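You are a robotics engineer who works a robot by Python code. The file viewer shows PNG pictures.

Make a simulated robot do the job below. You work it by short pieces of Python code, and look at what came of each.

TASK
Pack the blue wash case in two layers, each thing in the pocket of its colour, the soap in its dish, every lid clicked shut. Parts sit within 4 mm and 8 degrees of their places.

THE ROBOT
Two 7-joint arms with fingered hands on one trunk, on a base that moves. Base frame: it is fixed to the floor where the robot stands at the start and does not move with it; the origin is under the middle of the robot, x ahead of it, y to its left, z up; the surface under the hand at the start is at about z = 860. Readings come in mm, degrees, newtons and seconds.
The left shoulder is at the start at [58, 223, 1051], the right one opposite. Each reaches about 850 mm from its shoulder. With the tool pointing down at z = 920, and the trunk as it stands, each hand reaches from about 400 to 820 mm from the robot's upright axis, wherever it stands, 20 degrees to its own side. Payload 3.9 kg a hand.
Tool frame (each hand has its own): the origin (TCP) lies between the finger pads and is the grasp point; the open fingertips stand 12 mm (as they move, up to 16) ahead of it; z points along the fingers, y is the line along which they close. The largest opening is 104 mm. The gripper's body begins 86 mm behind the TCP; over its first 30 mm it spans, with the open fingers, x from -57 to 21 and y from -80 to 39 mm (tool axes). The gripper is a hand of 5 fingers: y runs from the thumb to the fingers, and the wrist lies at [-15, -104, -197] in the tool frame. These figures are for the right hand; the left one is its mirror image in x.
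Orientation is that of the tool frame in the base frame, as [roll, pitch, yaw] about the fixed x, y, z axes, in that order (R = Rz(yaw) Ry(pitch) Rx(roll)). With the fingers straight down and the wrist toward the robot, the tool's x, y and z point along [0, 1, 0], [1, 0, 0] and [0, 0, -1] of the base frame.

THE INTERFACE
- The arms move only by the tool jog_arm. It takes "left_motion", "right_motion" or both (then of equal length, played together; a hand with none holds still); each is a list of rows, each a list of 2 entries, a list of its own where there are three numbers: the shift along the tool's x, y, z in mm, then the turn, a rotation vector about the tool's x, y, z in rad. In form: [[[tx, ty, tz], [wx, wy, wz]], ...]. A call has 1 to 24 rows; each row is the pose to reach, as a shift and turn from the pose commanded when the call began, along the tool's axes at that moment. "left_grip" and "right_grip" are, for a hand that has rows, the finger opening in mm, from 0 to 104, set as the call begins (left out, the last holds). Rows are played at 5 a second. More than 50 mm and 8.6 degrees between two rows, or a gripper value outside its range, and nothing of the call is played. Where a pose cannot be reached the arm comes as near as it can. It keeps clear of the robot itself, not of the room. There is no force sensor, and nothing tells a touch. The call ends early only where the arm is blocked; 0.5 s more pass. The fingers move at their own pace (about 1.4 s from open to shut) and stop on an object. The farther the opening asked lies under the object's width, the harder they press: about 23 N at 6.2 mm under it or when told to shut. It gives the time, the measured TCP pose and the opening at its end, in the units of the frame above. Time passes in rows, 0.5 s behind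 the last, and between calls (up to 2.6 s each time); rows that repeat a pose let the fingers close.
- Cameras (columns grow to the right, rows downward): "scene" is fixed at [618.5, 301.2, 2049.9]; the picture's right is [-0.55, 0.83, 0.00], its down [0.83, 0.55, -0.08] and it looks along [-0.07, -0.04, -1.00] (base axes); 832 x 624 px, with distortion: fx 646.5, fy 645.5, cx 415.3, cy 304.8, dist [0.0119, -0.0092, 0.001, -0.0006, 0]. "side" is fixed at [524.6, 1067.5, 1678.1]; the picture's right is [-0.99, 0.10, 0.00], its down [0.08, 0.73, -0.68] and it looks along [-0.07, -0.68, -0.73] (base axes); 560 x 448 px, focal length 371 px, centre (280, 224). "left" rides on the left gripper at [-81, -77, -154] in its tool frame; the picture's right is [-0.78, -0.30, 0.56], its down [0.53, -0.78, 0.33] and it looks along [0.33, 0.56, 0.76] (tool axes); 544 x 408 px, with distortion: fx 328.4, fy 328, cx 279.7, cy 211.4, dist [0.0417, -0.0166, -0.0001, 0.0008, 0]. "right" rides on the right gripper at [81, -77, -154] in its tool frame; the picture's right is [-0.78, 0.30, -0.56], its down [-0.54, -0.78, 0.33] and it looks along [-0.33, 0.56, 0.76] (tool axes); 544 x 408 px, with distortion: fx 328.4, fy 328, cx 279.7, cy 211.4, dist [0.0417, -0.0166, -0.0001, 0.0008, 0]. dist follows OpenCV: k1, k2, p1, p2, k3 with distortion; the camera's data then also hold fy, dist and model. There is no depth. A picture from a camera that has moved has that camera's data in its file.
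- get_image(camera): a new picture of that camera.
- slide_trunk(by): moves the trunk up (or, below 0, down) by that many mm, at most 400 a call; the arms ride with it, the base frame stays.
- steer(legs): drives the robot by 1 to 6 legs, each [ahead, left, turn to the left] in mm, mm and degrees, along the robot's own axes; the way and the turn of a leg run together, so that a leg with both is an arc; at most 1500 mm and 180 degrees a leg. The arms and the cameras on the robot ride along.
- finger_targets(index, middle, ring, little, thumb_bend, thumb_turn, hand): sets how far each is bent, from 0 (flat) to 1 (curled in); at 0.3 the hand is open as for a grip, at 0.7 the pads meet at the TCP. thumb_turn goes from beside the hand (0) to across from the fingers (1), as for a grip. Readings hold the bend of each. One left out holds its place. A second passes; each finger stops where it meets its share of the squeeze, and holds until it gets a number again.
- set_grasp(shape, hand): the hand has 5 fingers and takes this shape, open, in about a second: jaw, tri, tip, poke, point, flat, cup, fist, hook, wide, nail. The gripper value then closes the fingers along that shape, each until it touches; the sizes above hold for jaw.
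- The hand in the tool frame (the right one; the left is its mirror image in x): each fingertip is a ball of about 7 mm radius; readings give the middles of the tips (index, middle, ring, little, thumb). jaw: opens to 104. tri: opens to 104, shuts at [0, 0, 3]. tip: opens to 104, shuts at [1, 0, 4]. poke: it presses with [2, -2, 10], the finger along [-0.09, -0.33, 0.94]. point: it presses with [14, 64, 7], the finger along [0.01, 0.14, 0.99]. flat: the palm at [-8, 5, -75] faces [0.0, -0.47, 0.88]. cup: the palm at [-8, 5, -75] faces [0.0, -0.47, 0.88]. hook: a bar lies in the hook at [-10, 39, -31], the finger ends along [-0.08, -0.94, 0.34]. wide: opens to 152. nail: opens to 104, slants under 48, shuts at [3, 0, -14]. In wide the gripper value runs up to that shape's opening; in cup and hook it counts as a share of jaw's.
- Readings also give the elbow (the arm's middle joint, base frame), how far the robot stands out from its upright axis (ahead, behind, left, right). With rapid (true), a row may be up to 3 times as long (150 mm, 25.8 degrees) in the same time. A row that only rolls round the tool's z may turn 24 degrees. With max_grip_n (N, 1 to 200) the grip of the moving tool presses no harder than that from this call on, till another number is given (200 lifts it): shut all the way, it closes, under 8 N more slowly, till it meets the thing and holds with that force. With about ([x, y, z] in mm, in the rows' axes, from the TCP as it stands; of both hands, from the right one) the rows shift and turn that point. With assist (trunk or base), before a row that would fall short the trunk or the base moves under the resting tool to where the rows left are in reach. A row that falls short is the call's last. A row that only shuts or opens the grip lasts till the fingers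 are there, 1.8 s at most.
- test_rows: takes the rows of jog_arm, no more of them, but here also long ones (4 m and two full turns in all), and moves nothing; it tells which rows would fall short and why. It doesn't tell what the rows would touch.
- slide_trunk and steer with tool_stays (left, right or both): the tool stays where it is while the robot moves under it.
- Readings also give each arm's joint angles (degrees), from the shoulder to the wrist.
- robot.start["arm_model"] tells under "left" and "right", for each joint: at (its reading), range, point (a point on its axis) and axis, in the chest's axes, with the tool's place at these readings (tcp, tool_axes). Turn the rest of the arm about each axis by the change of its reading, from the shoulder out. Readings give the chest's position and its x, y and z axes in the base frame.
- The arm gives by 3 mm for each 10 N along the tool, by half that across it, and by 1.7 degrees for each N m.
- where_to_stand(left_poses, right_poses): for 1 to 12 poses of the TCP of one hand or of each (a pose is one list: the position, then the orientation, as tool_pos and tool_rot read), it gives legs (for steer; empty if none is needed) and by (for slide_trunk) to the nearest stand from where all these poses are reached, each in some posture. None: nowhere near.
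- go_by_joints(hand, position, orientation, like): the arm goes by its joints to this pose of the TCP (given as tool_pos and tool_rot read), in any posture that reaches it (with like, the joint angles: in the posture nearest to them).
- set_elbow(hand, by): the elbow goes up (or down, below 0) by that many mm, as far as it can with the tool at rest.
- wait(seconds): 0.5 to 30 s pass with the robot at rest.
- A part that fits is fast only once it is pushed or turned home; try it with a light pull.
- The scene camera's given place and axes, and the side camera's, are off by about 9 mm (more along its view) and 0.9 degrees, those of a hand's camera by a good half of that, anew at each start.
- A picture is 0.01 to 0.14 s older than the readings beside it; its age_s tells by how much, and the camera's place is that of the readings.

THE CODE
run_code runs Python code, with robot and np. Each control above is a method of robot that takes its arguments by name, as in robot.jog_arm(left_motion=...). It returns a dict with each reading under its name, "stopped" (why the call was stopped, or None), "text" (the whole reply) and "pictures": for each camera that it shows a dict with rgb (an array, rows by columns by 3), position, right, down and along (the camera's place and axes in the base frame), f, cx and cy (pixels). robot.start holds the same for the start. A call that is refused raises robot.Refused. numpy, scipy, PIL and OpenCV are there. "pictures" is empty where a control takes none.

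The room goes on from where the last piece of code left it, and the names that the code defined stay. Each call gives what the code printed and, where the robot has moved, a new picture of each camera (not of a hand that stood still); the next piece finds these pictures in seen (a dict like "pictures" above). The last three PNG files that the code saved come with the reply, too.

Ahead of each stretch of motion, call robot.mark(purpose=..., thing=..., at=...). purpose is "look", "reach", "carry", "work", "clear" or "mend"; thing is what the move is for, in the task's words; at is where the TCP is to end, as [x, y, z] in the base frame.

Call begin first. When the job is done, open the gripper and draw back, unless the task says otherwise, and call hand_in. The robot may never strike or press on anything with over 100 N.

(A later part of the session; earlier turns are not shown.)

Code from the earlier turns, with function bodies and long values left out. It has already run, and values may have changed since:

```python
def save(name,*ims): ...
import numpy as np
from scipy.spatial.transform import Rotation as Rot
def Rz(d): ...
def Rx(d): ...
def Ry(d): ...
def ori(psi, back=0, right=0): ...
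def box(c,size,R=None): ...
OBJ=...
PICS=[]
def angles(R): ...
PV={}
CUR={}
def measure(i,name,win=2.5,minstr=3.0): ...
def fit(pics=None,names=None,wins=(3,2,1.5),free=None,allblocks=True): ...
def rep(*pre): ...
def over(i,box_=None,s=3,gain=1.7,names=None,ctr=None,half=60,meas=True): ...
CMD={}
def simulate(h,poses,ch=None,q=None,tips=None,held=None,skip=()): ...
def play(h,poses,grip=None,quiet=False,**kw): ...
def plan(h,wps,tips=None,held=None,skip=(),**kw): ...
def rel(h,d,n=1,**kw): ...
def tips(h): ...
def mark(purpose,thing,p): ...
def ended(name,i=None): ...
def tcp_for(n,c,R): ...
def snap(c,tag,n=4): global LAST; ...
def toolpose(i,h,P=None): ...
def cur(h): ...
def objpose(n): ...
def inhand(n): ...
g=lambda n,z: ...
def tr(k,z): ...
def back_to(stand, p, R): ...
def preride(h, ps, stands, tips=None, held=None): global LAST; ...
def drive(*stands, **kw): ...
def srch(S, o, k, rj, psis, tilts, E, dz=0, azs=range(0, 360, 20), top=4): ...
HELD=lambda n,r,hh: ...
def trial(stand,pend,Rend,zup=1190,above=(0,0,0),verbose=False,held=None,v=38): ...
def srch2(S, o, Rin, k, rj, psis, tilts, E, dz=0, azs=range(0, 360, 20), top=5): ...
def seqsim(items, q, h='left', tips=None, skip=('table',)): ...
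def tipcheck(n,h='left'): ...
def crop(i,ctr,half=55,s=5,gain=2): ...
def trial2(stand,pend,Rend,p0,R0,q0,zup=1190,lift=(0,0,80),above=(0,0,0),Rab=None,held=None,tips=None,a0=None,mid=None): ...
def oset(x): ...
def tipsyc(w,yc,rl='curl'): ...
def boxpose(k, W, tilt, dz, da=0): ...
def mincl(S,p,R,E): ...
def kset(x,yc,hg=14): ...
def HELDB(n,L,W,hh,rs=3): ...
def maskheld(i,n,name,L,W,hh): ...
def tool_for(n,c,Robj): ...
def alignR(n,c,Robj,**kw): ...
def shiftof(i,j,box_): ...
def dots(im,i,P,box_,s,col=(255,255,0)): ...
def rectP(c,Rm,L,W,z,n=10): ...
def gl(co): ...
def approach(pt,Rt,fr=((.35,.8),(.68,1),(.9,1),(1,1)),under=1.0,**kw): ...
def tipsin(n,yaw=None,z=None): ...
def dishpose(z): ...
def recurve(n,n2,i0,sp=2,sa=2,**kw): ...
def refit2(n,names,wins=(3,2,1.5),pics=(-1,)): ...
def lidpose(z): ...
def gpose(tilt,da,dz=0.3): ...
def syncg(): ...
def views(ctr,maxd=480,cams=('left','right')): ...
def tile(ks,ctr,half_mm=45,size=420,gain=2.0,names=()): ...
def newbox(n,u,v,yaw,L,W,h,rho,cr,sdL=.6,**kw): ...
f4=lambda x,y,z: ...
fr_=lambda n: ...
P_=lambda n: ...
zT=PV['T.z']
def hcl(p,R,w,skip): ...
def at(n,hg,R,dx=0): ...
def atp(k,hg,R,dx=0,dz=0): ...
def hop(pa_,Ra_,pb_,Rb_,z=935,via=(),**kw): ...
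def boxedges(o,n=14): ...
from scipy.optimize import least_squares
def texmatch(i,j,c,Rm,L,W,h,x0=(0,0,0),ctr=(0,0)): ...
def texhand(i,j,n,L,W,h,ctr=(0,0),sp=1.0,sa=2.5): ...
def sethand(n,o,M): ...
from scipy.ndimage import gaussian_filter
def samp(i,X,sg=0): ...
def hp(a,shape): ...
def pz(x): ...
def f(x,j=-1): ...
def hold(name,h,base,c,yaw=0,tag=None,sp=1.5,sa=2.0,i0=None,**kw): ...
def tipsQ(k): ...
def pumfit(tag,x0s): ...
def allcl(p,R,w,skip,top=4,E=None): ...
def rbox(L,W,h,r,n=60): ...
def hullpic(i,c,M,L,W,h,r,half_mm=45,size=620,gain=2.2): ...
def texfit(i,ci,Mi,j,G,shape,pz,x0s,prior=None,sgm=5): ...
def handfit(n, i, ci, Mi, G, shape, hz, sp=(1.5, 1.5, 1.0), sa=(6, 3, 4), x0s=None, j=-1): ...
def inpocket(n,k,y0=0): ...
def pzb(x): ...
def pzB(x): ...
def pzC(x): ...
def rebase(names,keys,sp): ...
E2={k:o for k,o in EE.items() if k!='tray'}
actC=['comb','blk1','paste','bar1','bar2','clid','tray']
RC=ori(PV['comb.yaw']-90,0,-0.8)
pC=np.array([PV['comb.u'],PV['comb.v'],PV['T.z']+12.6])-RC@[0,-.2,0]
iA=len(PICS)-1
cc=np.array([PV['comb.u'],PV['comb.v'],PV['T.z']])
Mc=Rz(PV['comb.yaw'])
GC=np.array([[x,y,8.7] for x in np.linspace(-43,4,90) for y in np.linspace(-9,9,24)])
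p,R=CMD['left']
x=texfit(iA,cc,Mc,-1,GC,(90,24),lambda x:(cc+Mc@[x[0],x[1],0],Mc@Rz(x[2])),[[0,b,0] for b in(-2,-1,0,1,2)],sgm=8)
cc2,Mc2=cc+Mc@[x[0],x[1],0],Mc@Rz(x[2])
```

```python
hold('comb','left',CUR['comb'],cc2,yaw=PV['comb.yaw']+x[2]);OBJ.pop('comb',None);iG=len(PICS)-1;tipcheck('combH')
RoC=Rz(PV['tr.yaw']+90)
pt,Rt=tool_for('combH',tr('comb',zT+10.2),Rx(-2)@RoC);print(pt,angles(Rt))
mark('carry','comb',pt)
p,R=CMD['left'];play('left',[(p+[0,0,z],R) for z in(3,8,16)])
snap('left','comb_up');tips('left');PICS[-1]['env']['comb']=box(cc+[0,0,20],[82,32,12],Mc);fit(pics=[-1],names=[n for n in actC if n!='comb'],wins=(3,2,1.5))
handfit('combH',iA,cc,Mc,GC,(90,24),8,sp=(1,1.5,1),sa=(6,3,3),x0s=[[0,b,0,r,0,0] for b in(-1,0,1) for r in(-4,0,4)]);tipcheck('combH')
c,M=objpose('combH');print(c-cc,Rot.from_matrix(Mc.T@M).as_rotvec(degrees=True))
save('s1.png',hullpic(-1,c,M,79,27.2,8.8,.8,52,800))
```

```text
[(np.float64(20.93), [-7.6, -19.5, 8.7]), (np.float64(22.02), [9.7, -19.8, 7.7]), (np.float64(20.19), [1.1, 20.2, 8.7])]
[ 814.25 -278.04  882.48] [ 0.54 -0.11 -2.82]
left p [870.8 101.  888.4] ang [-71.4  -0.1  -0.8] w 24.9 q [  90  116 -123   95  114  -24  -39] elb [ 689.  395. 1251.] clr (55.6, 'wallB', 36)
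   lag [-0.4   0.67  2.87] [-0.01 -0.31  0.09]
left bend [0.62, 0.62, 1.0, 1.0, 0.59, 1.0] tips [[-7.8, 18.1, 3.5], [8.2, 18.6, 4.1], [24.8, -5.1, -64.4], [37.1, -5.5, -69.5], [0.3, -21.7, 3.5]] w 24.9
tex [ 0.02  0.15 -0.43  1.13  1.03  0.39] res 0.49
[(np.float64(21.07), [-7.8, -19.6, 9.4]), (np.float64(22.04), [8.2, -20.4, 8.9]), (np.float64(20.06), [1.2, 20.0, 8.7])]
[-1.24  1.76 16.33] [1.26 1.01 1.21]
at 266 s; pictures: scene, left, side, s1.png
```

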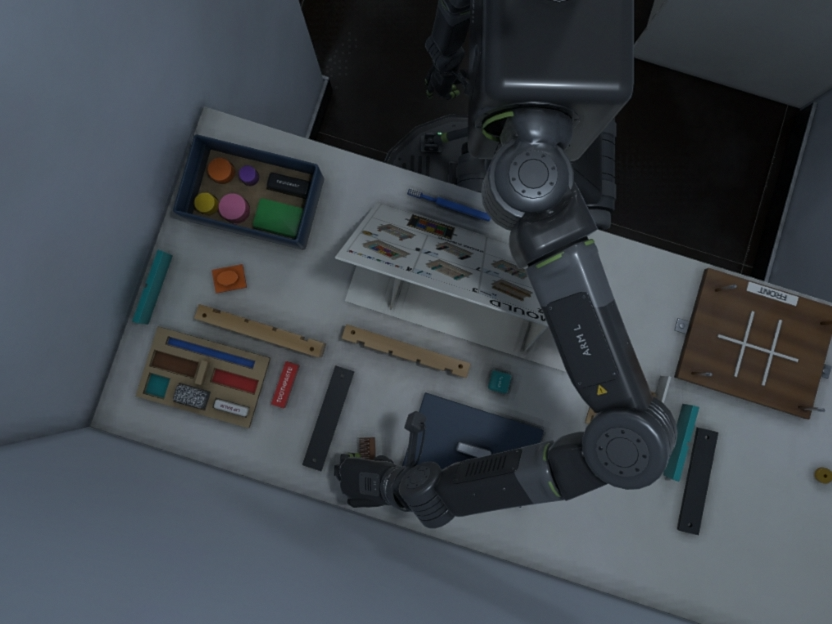

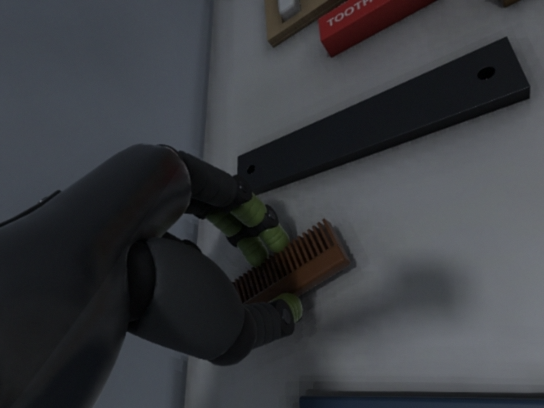

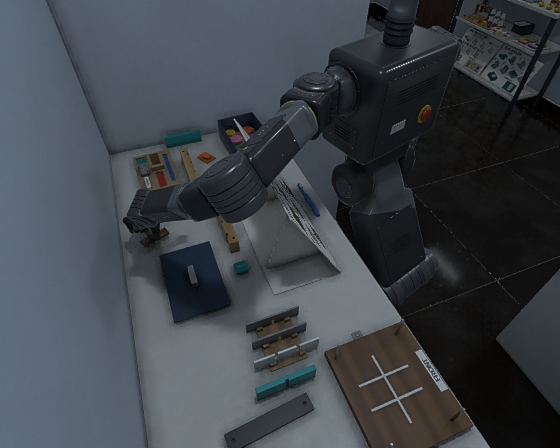

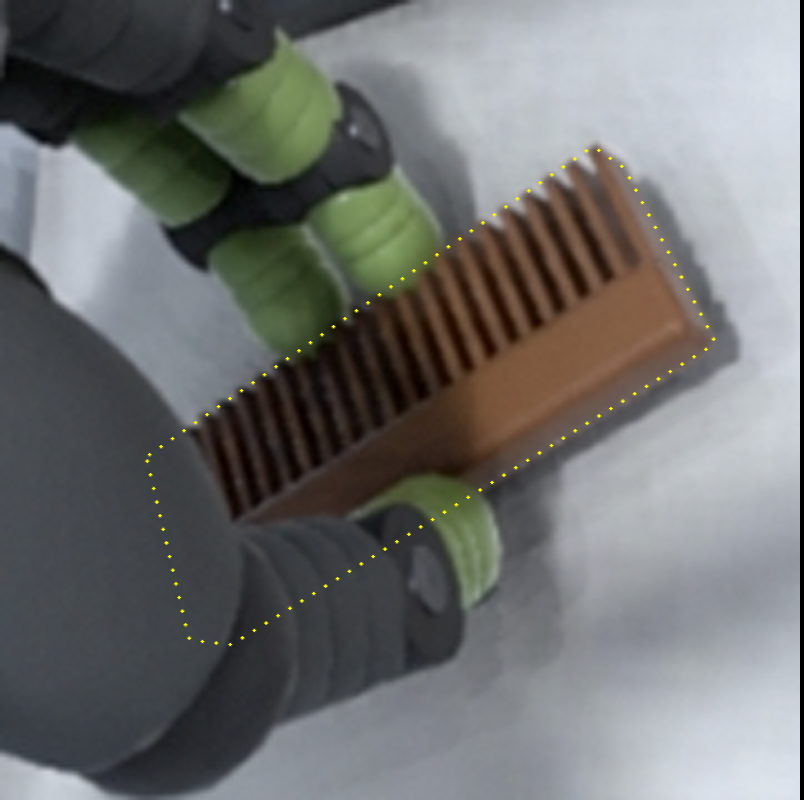

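```python
HB=HELDB('combH',79,27,9)
pt,Rt=tool_for('combH',tr('comb',zT+10.2),Rx(-1.5)@RoC);print(pt,angles(Rt),allcl(pt,Rt,25,(),3,E2))
p,R=CMD['left']
ps=plan('left',[(p+[-4,-10,42],R),(np.r_[pt[:2]+[0,45],932],Rt),(pt+[0,1,34],Rt),(pt+[0,0,13],Rt)],held=HB,skip=('table',),blend=30,v0=12)
r=simulate('left',ps,held=HB,skip=('table',))
for (p_,R_),x_ in zip(ps,r): print(p_.round(),angles(R_).round(),x_['arm'][:2],x_['hand'],x_['held'],round(x_['m']),x_['q'].round())
```

```text
[ 814.33 -278.24  882.96] [ 0.15  1.01 -1.27] [(5.1, 'wallR', 61), (5.7, 'pumiceT', 16), (26.7, 'trayh', 22)]
rows 16 ikerr 0.0 margin 26 arm (45.4, 'board', 15) hand (5.1, 'wallR', 15) held (9.1, 'trayh', 14) other 336 qend [ 75  45 -98  65  49 -76 108]
[870.  98. 897.] [-71.  -0.  -1.] (54.8, 'wallB') (33.5, 'wallB', 46) (47.5, 'blk1', 0) 26 [  89.  116. -121.   96.  114.  -25.  -37.]
[868.  90. 919.] [-71.  -0.  -1.] (57.8, 'wallB') (36.0, 'wallB', 46) (53.3, 'blk1', 0) 30 [  84.  117. -114.   99.  110.  -26.  -32.]
[863.  64. 928.] [-66.  -0.  -1.] (73.1, 'wallB') (40.5, 'wallB', 46) (47.4, 'blk1', 0) 33 [  73.  114. -107.  103.   98.  -21.   -9.]
[858.  32. 928.] [-59.   0.  -1.] (94.1, 'wallB') (45.9, 'wallB', 46) (45.9, 'blk1', 18) 37 [ 64. 110. -99. 106.  71. -19.  27.]
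[853.   1. 929.] [-52.   0.  -1.] (90.6, 'board') (47.9, 'blk1', 45) (45.8, 'blk1', 24) 36 [  69.  106. -101.  108.   54.  -28.   50.]
[847. -30. 929.] [-45.   0.  -1.] (85.1, 'board') (49.0, 'blk1', 45) (38.7, 'paste', 0) 35 [  73.  101. -102.  109.   45.  -37.   65.]
[842. -62. 930.] [-38.   0.  -1.] (80.8, 'board') (43.2, 'paste', 45) (38.7, 'paste', 8) 35 [  75.   95. -102.  109.   42.  -46.   76.]
[837. -93. 930.] [-31.   1.  -1.] (77.2, 'board') (39.8, 'paste', 45) (38.9, 'paste', 16) 37 [  77.   88. -102.  107.   40.  -55.   85.]
[ 832. -124.  930.] [-24.   1.  -1.] (74.1, 'board') (40.2, 'balmT', 17) (38.8, 'balmT', 12) 40 [  77.   81. -101.  104.   41.  -62.   93.]
[ 827. -156.  931.] [-17.   1.  -1.] (71.3, 'board') (40.6, 'balmT', 17) (36.2, 'trayh', 0) 45 [  78.   74. -100.   99.   43.  -69.   99.]
[ 822. -187.  931.] [-10.   1.  -1.] (67.0, 'board') (35.4, 'trayh', 8) (28.6, 'trayh', 0) 40 [ 78.  67. -99.  93.  45. -75. 104.]
[ 817. -218.  932.] [-3.  1. -1.] (62.1, 'board') (29.1, 'trayh', 45) (28.1, 'trayh', 12) 36 [ 79.  59. -98.  85.  47. -79. 108.]
[ 814. -252.  926.] [ 0.  1. -1.] (56.0, 'board') (27.1, 'trayh', 17) (21.1, 'trayh', 24) 35 [ 78.  52. -97.  75.  49. -80. 109.]
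[ 814. -274.  916.] [ 0.  1. -1.] (51.1, 'board') (9.1, 'wallR', 61) (13.6, 'trayh', 28) 37 [ 77.  47. -97.  68.  49. -78. 107.]
[ 814. -278.  904.] [ 0.  1. -1.] (47.5, 'board') (5.5, 'wallR', 61) (9.1, 'trayh', 28) 38 [ 76.  46. -98.  66.  49. -77. 107.]
[ 814. -278.  896.] [ 0.  1. -1.] (45.4, 'board') (5.1, 'wallR', 61) (9.2, 'trayh', 29) 39 [ 75.  45. -98.  65.  49. -76. 108.]
at 266 s; pictures: none, as the robot has not moved
```

```python
RoC2=Rx(-2.7)@Ry(0.5)@RoC
pt,Rt=tool_for('combH',tr('comb',zT+10.2),RoC2);print(pt,angles(Rt),allcl(pt,Rt,25,(),3,E2))
ps=plan('left',[(p+[-4,-10,42],R),(np.r_[pt[:2]+[0,45],932],Rt),(pt+[0,1,34],Rt),(pt+[0,0,13],Rt)],held=HB,skip=('table',),blend=30,v0=12)
play('left',ps)
snap('left','comb_over');tips('left')
measure(-1,'tray',3);maskheld(-1,'combH','combHeld',81,29,10)
actT=['tray','Qfloss','Qfloss_r','Qcomb','Qcomb_r','Qpaste','Qpaste_r','Qbrush','Qbrush_r','bar1','tealR','paste']
fit(pics=[-1],names=actT,wins=(3,2,1.5));rep('tr','Qcomb',f'pic{len(PICS)-1}')
handfit('combH',iA,cc,Mc,GC,(90,24),8,sp=(1,1.5,.7),sa=(4,2,3),x0s=[[0,b,0,r,0,0] for b in(-1,0,1) for r in(-3,0,3)]);tipcheck('combH')
inpocket('combH','comb',90)
save('s1.png',over(-1,(150,110,450,408),3,gain=2.4),hullpic(-1,*objpose('combH'),79,27.2,8.8,.8,55,894,gain=2.4))
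```

```text
[ 814.44 -277.98  882.93] [ 0.15  0.51 -2.47] [(5.2, 'pumiceT', 16), (8.9, 'wallR', 61), (25.4, 'trayh', 22)]
rows 16 ikerr 0.0 margin 26 arm (46.1, 'board', 15) hand (8.9, 'wallR', 15) held (9.0, 'trayh', 14) other 336 qend [ 75  46 -98  66  49 -75 109]
left p [ 813.6 -279.   897.5] ang [-0.   0.6 -2.2] w 23.0 q [  79   46 -104   67   52  -74  110] elb [ 715.   21. 1213.] clr (54.4, 'board', 3)
   lag [-0.82 -0.99  1.57] [ 0.27 -0.09 -0.15]
left bend [0.62, 0.63, 1.0, 1.0, 0.6, 1.0] tips [[-8.8, 17.0, 4.7], [9.0, 16.9, 2.4], [25.2, -5.0, -65.7], [37.5, -5.8, -70.6], [0.3, -21.7, 3.5]] w 23.0
tr.u=819.37(0.11) v=-222.58(0.13) yaw=1.42(0.04) h=9.68(0.04) L=128.53(0.05) W=208.54(0.10)
Qcomb.a=-7.89(0.03) b=-56.03(0.06) L=30.97(0.04) W=82.67(0.10)
pic136.0=0.06(0.24) 1=1.40(0.19) 2=-1.17(0.17) 3=0.04(0.05) 4=0.00(0.06) 5=-0.09(0.04)
tex [  5.81  -5.7  -10.19   8.47 -13.44   1.21] res 0.82
[(np.float64(15.84), [-11.8, -10.6, 23.2]), (np.float64(12.73), [6.1, -11.2, 21.4]), (np.float64(27.24), [-1.8, 27.2, 15.7])]
in tray frame [ 4.    7.02 15.75] [11.2  9.   0.8]
  tips [[18.1, -8.7, 34.3], [18.4, 9.2, 36.0], [-20.4, 1.4, 34.8]] [ 0.02  0.55 -2.09]
at 270 s; pictures: scene, left, side, s1.png
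```

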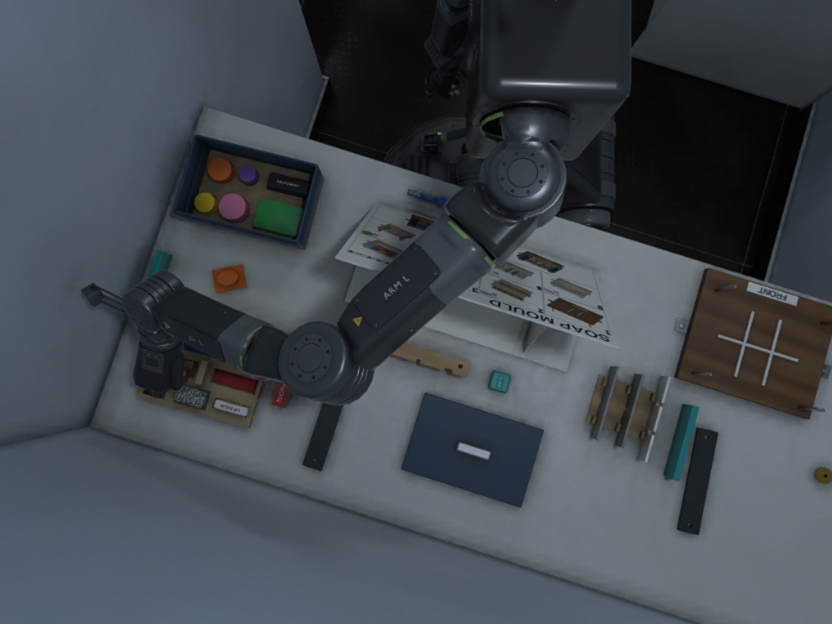

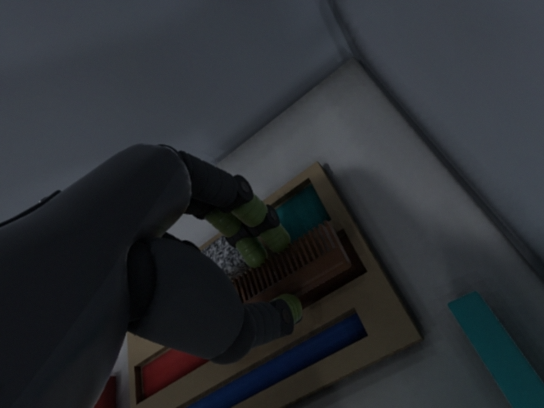

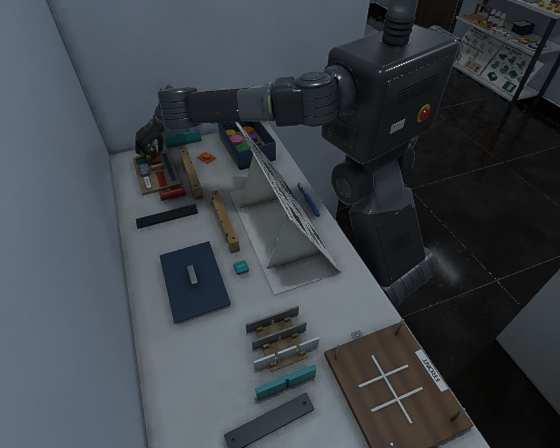

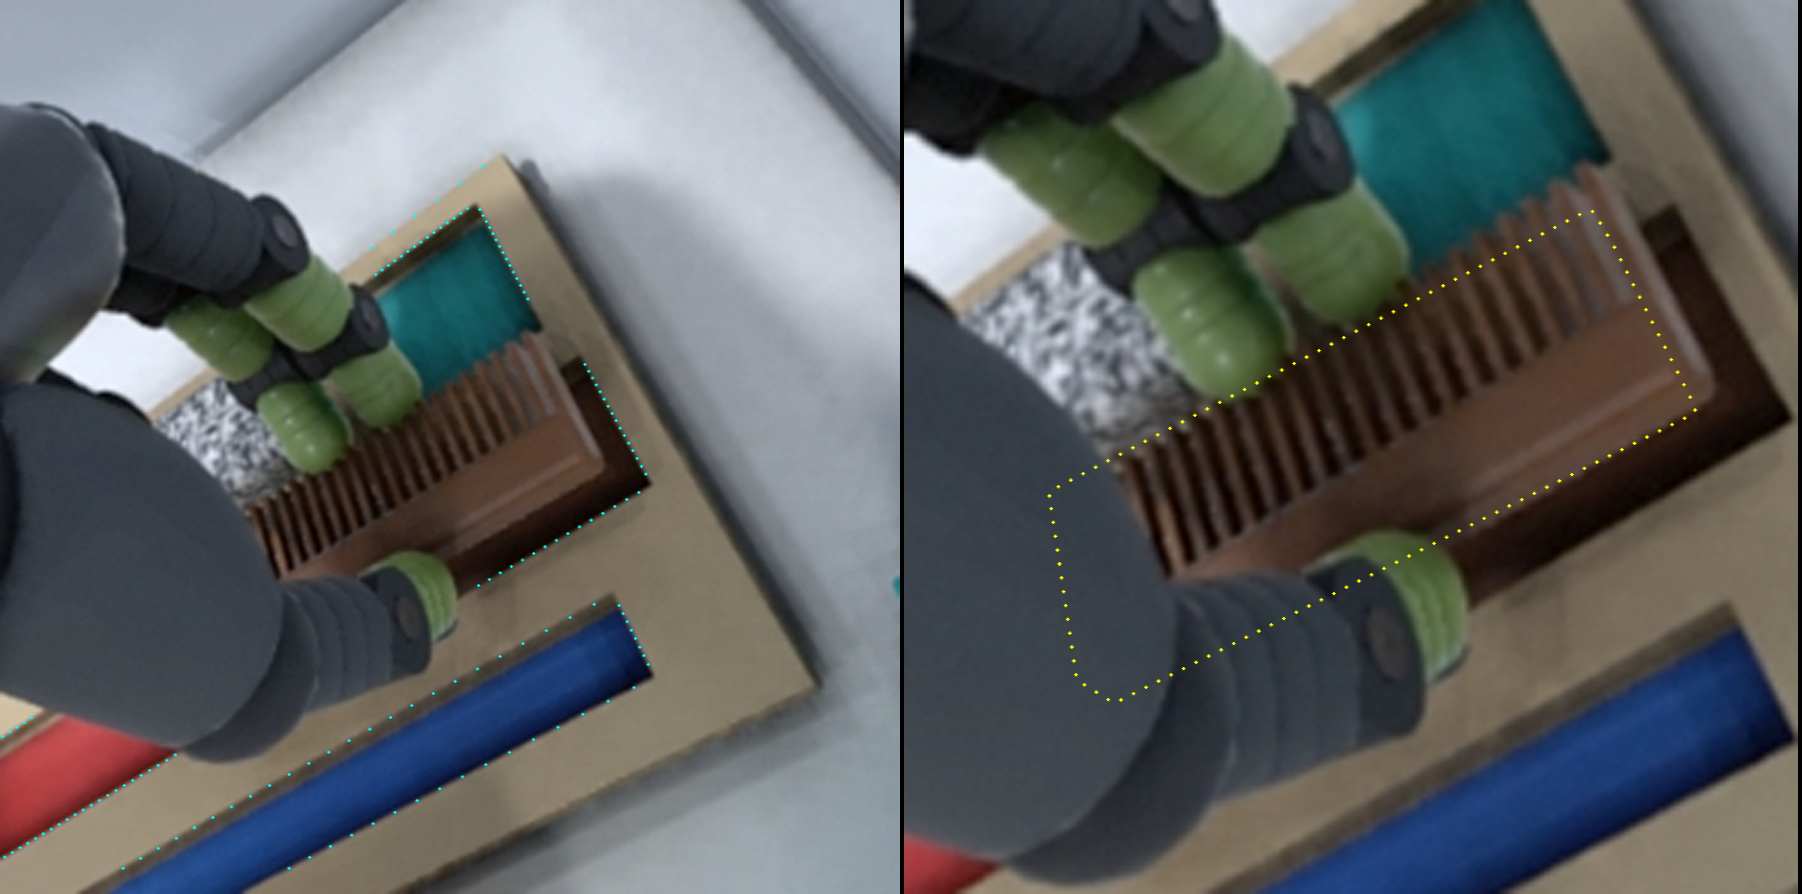

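```python
p5,R5=toolpose(135,'left');c5=cc+[-1.24,1.76,16.33];M5=Mc@Rot.from_rotvec([1.26,1.01,1.21],degrees=True).as_matrix()
sethand('combH',R5.T@(c5-p5),R5.T@M5);inpocket('combH','comb',90)
b_=(228,210,368,320)
def combov(i,gain):
    p_,R_=toolpose(i,'left');o,M=inhand('combH');im=over(i,b_,6.5,gain=gain,names=[])
    im=dots(im,i,rectP(p_+R_@o,R_@M,79,27.2,8.7,16),b_,6.5,(0,255,255));return dots(im,i,rectP(p_+R_@o,R_@M,79,27.2,0,16),b_,6.5)
save('s1.png',combov(135,2.4),combov(136,3.4))
print(shiftof(135,136,(300,228,345,265)),shiftof(135,136,(240,270,290,298)))
```

```text
in tray frame [-0.46 -0.23 26.01] [-2.3  0.5 -0.2]
  tips [[18.1, -8.7, 34.3], [18.4, 9.2, 36.0], [-20.4, 1.4, 34.8]] [ 0.02  0.55 -2.09]
(array([-12.5 , -25.03], dtype=float32), 0.42) (array([-0.51,  0.43], dtype=float32), 0.76)
at 270 s; pictures: s1.png
```

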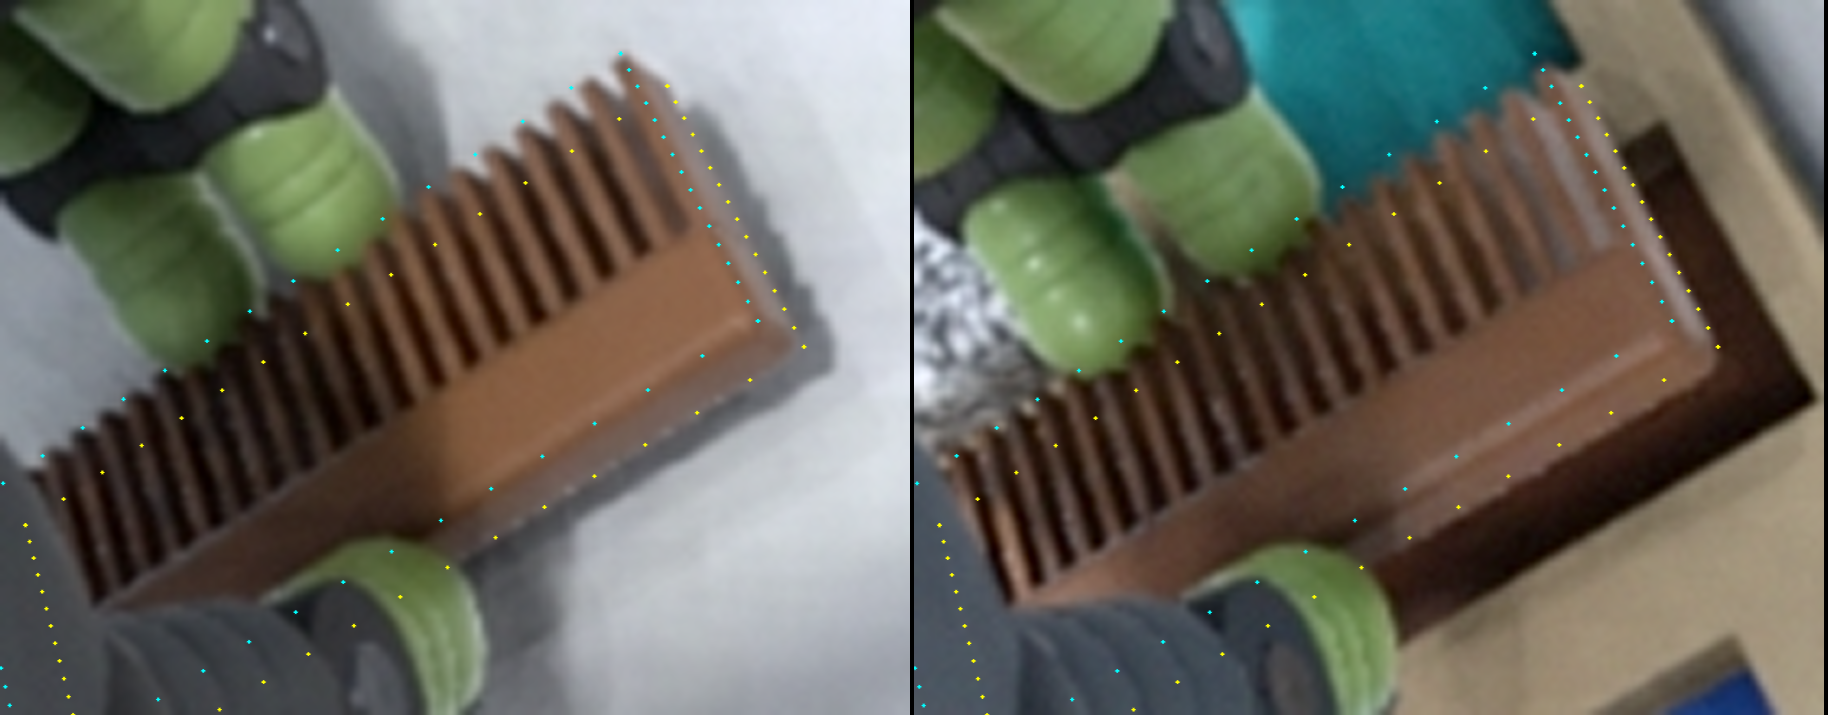

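```python
o5,Mi5=inhand('combH')
def lnorm(a,shape,s1=3,s2=6):
    a=np.log(a.reshape(shape)+6);a=a-gaussian_filter(a,s1);return (a/np.sqrt(gaussian_filter(a*a,s2)+2e-4)).ravel()
GT=np.array([[x,y,8.4] for x in np.linspace(-31,21,130) for y in np.linspace(-11,6.5,40)]);sh=(130,40)
A=lnorm(samp(135,(GT@Mi5.T+o5)@R5.T+p5),sh)
def combpose(x):
    cz=np.array([0,0,8.]);M=Mi5@Rot.from_rotvec(x[3:],degrees=True).as_matrix();return o5+Mi5@(cz+x[:3])-M@cz,M
def combfit(j,x0s):
    pj,Rj=toolpose(j,'left')
    def f(x):
        o,M=combpose(x);return np.r_[(lnorm(samp(j,(GT@M.T+o)@Rj.T+pj),sh)-A)/4,x/[.7,1,.4,2,1.5,3]]
    rs=sorted((least_squares(f,np.array(x0,float),jac='3-point') for x0 in x0s),key=lambda r:r.cost)
    for r in rs[:3]:print(r.x.round(2),round(r.cost,1),(4*np.std(r.fun[:-6])).round(2))
    return rs[0].x
x=combfit(136,[[0,b,0,0,0,w] for b in(0,.7) for w in(-2,-1,0,1)])
sethand('combH',*combpose(x));inpocket('combH','comb',90);tipcheck('combH')
save('s1.png',combov(136,3.4))
```

```text
[ 0.22  0.38 -0.15 -1.3  -1.49 -0.44] 24.8 0.38
[ 0.22  0.38 -0.15 -1.3  -1.49 -0.44] 24.8 0.38
[ 0.22  0.38 -0.15 -1.31 -1.49 -0.44] 24.8 0.38
in tray frame [-0.65  0.19 25.85] [-0.8 -0.8 -0.6]
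  tips [[18.1, -8.7, 34.3], [18.4, 9.2, 36.0], [-20.4, 1.4, 34.8]] [ 0.02  0.55 -2.09]
[(np.float64(20.88), [-8.8, -18.9, 8.1]), (np.float64(21.14), [9.1, -19.1, 10.0]), (np.float64(19.64), [0.9, 19.6, 9.3])]
at 270 s; pictures: s1.png
```

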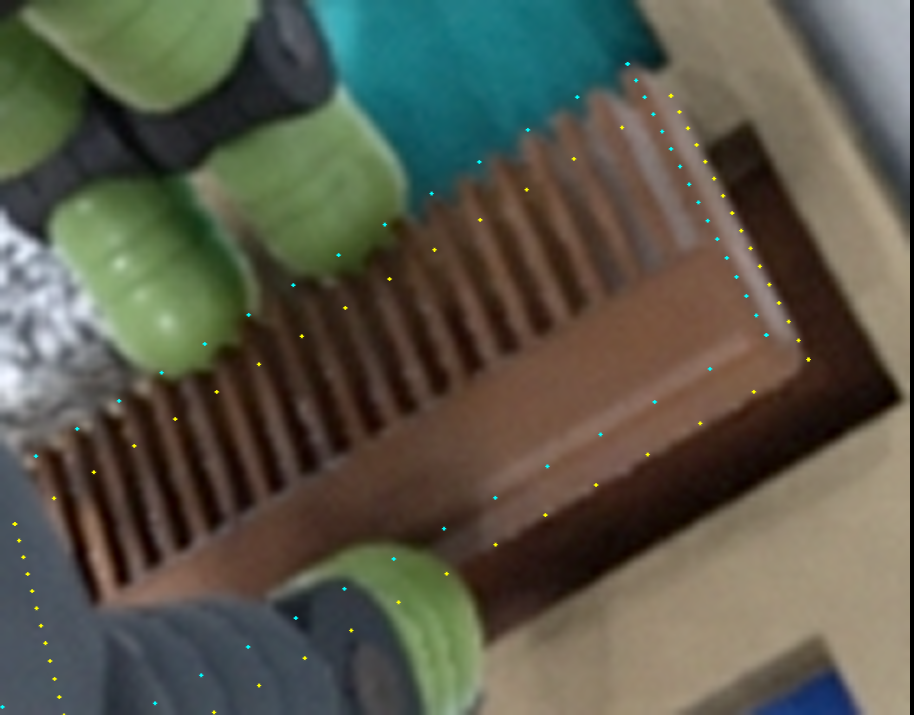

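```python
c,M=objpose('combH');pc,Rc=cur('left');Rt=Rz(0.7)@Rc
pt=tcp_for('combH',tr('comb',zT+10),Rt);pt[2]=PV['T.z']+22.9;print(pt-pc)
approach(pt,Rt,fr=((.4,.8),(.78,1),(1,1)),under=0.9)
snap('left','comb_low');tips('left')
measure(-1,'tray',3);maskheld(-1,'combH','combHeld',81,29,10)
fit(pics=[-1],names=actT,wins=(3,2,1.5));rep('tr',f'pic{len(PICS)-1}');print(cur('left')[0][2]-PV['T.z'])
x=combfit(-1,[x,x+[0,0,0,0,-1,0],x+[0,0,0,0,0,-1]]);sethand('combH',*combpose(x));inpocket('combH','comb',90)
im=combov(-1,3.4);im=dots(im,-1,rectP(tr('comb',PV['T.z']),Rz(PV['tr.yaw']),30.97,82.67,9.68,16),b_,6.5,(0,255,0))
save('s1.png',im,over(-1,b_,6.5,gain=3.4,names=[]))
```

```text
[  0.65  -0.15 -15.63]
d [  0.65  -0.15 -16.53] [0.  0.  0.7]
left p [ 815.2 -278.9  882.3] ang [ 0.4  0.6 -2.3] w 23.0 q [  77   45 -104   65   52  -72  111] elb [ 712.   16. 1204.] clr (49.3, 'board', 3)
   lag [ 0.12 -0.77  2.9 ] [ 0.17 -0.09 -0.45]
left bend [0.62, 0.63, 1.0, 1.0, 0.6, 1.0] tips [[-8.8, 17.0, 4.7], [9.0, 16.9, 2.4], [25.2, -5.0, -65.7], [37.5, -5.8, -70.6], [0.3, -21.7, 3.5]] w 23.0
tr.u=819.37(0.11) v=-222.52(0.13) yaw=1.42(0.03) h=9.68(0.04) L=128.53(0.05) W=208.53(0.10)
pic137.0=0.23(0.22) 1=0.45(0.17) 2=-0.06(0.16) 3=-0.02(0.04) 4=-0.03(0.06) 5=-0.04(0.03)
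23.119772858628835
[ 0.28  0.39 -0.09 -1.01 -1.62 -0.8 ] 19.8 0.34
[ 0.28  0.39 -0.09 -1.01 -1.62 -0.8 ] 19.8 0.34
[ 0.28  0.39 -0.08 -1.01 -1.61 -0.79] 19.8 0.34
in tray frame [ 1.1  -0.21 10.51] [-0.8 -0.4 -0.4]
  tips [[20.0, -9.0, 18.9], [20.2, 8.9, 20.5], [-18.6, 0.8, 19.5]] [ 0.56  0.4  -2.16]
at 271 s; pictures: scene, left, side, s1.png
```

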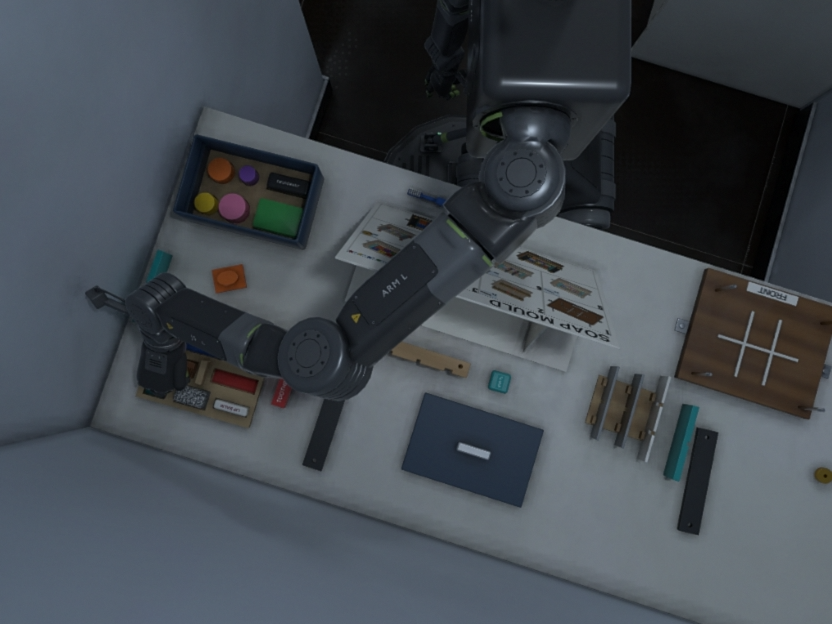

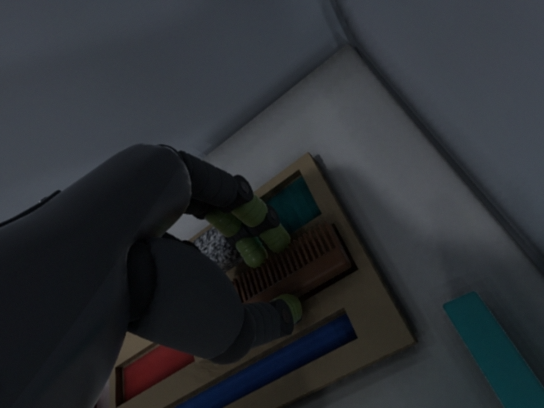

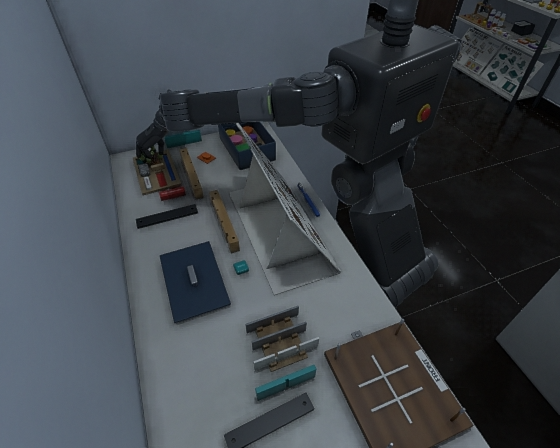

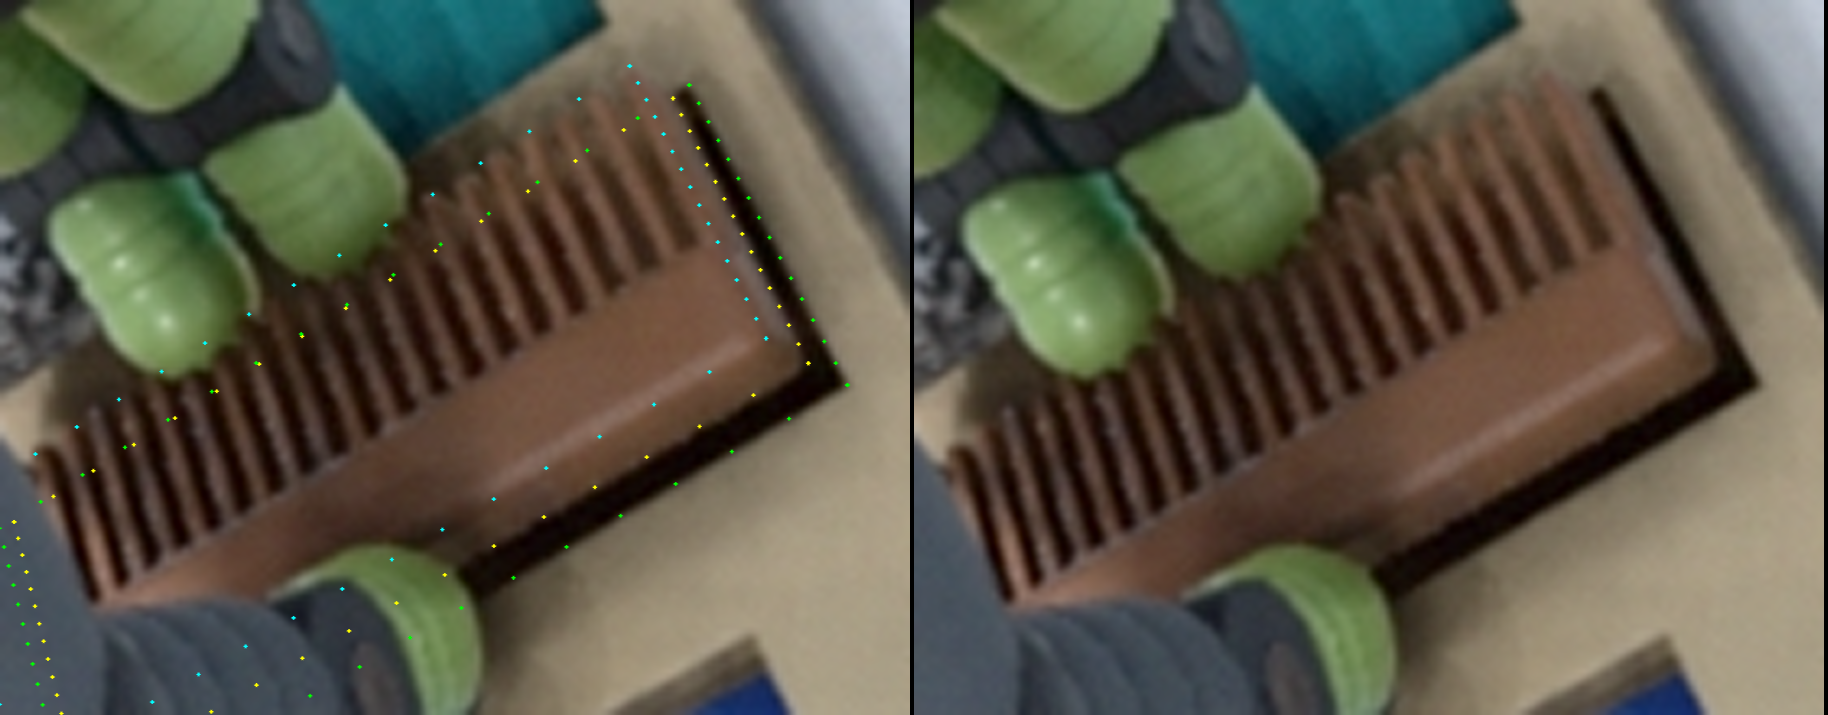

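```python
rel('left',[-1.6,0.2,-0.3],n=1)
snap('left','comb_low2');measure(-1,'tray',3);maskheld(-1,'combH','combHeld',81,29,10)
fit(pics=[-1],names=actT,wins=(3,2,1.5));print(cur('left')[0][2]-PV['T.z'])
x=combfit(-1,[x]);sethand('combH',*combpose(x));inpocket('combH','comb',90)
```

```text
left p [ 815.  -278.2  882.9] ang [ 0.5  0.5 -2.3] w 22.9 q [  77   45 -104   65   52  -72  111] elb [ 713.   20. 1208.] clr (49.4, 'board', 3)
   lag [ 1.5  -0.28  3.8 ] [ 0.17  0.01 -0.35]
23.066648515642214
[ 0.15  0.25 -0.13 -0.98 -1.59 -0.4 ] 18.8 0.33
in tray frame [ 0.92  0.1  10.41] [-0.8 -0.3  0. ]
  tips [[20.9, -9.5, 19.4], [19.8, 9.4, 20.4], [-18.9, 1.2, 19.4]] [ 0.58  0.41 -2.19]
at 271 s; pictures: scene, side
```

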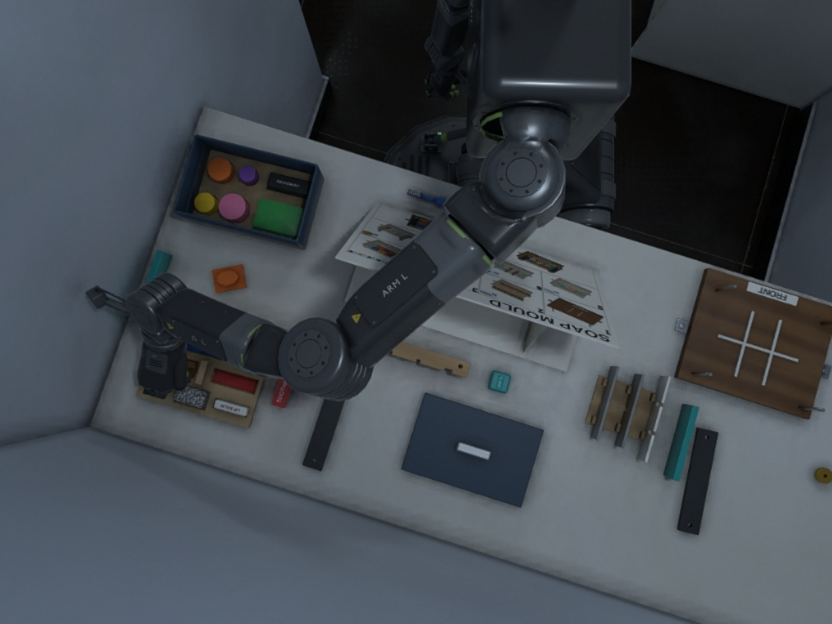

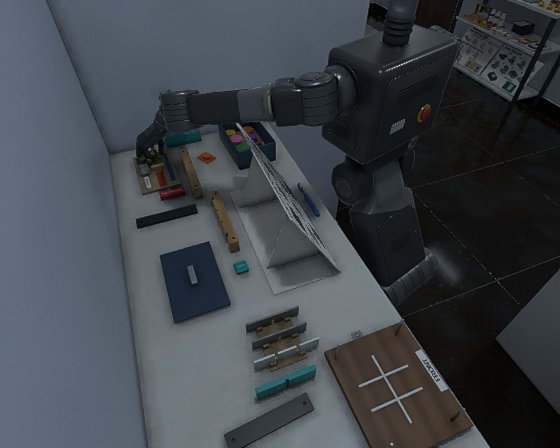

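```python
rel('left',[-1.1,0,0.3],n=1)
snap('left','comb_low3');measure(-1,'tray',3);maskheld(-1,'combH','combHeld',81,29,10)
fit(pics=[-1],names=actT,wins=(3,2,1.5));print(cur('left')[0][2]-PV['T.z']);rep(f'pic{len(PICS)-1}')
x=combfit(-1,[x]);sethand('combH',*combpose(x));inpocket('combH','comb',90)
print('tray',shiftof(137,-1,(300,290,420,400)),'teal',shiftof(137,-1,(435,280,544,400)))
```

```text
left p [ 813.1 -278.   883.2] ang [ 0.5  0.5 -2.3] w 22.9 q [  77   45 -104   65   52  -72  111] elb [ 707.   19. 1205.] clr (49.4, 'board', 3)
   lag [ 0.69 -0.05  3.8 ] [ 0.17  0.01 -0.35]
22.9229209451953
pic139.0=-0.41(0.22) 1=-0.07(0.16) 2=0.27(0.16) 3=0.03(0.04) 4=0.07(0.06) 5=-0.05(0.03)
[ 0.11  0.14 -0.05 -0.94 -1.59 -0.58] 16.2 0.31
in tray frame [-0.85  0.26 10.35] [-0.8 -0.4 -0.2]
  tips [[19.0, -9.3, 19.3], [17.9, 9.6, 20.3], [-20.8, 1.4, 19.2]] [ 0.58  0.51 -2.18]
tray (array([-1.16, -4.79], dtype=float32), 0.99) teal (array([-2.25, -6.65], dtype=float32), 0.98)
at 272 s; pictures: scene, side
```

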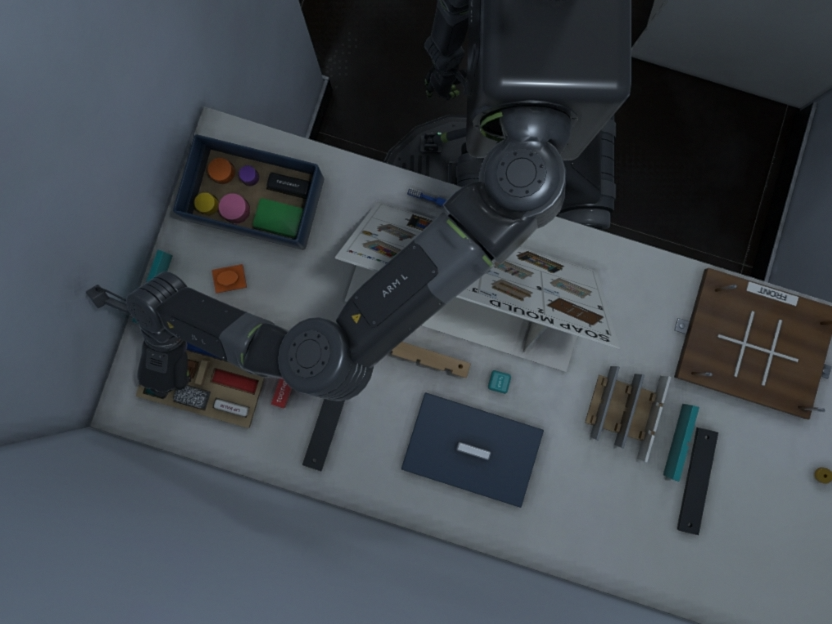

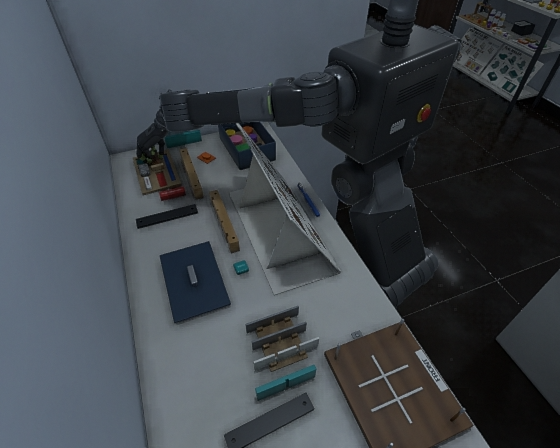

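```python
p,R=CMD['left'];mark('clear','comb',p)
play('left',[(p+[0.8,0,0],R)],grip=35,max_grip_n=12,quiet=True);tips('left');ended('combH')
snap('left','comb_rel');measure(-1,'tray',3);maskheld(-1,'combH','combHeld',83,31,10)
fit(pics=[-1],names=actT,wins=(3,2,1.5));rep(f'pic{len(PICS)-1}')
def pzK(x): return tr('comb',PV['T.z']+3.7)+Rz(PV['tr.yaw'])@x[:3],Rz(PV['tr.yaw'])@Rot.from_rotvec(x[3:],degrees=True).as_matrix()@Rz(90)
GT2=np.array([[x,y,8.4] for x in np.linspace(-36,18,135) for y in np.linspace(-12,7,40)]);sh2=(135,40)
A2=lnorm(samp(iA,GT2@Mc.T+cc),sh2)
def combT(j):
    def f(x):
        c,M=pzK(x);return np.r_[(lnorm(samp(j,GT2@M.T+c),sh2)-A2)/4,x/[2,2,3,5,10,3]]
    rs=sorted((least_squares(f,np.array(x0,float),jac='3-point') for x0 in [[a,b,z,0,ry,0] for a in(-1,1) for b in(-1,0,1) for z,ry in((0,0),(3,12),(3,-12))]),key=lambda r:r.cost)
    for r in rs[:3]:print(r.x.round(2),round(r.cost,1),(4*np.std(r.fun[:-6])).round(2))
    return rs[0].x
x=combT(-1)
b_=(228,205,378,325);c,M=pzK(np.zeros(6))
im=dots(over(-1,b_,6,gain=3.4,names=[]),-1,rectP(c,M,79,27.2,8.7,16),b_,6,(0,255,255))
save('s1.png',im,over(-1,b_,6,gain=3.4,names=[]))
```

```text
left bend [0.57, 0.59, 1.0, 1.0, 0.56, 1.0] tips [[-8.5, 22.9, 4.1], [9.9, 22.6, 1.9], [25.2, -5.0, -65.7], [37.5, -5.8, -70.6], [0.6, -26.7, 3.4]] w 34.8
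pic140.0=0.22(0.22) 1=0.35(0.16) 2=-0.11(0.16) 3=0.06(0.04) 4=-0.05(0.06) 5=-0.08(0.03)
[ 0.25  0.05  2.23 -2.18 -1.32  0.67] 21.5 0.35
[ 0.25  0.05  2.23 -2.18 -1.32  0.67] 21.5 0.35
[ 0.25  0.05  2.23 -2.18 -1.32  0.67] 21.5 0.35
at 274 s; pictures: scene, left, side, s1.png
```

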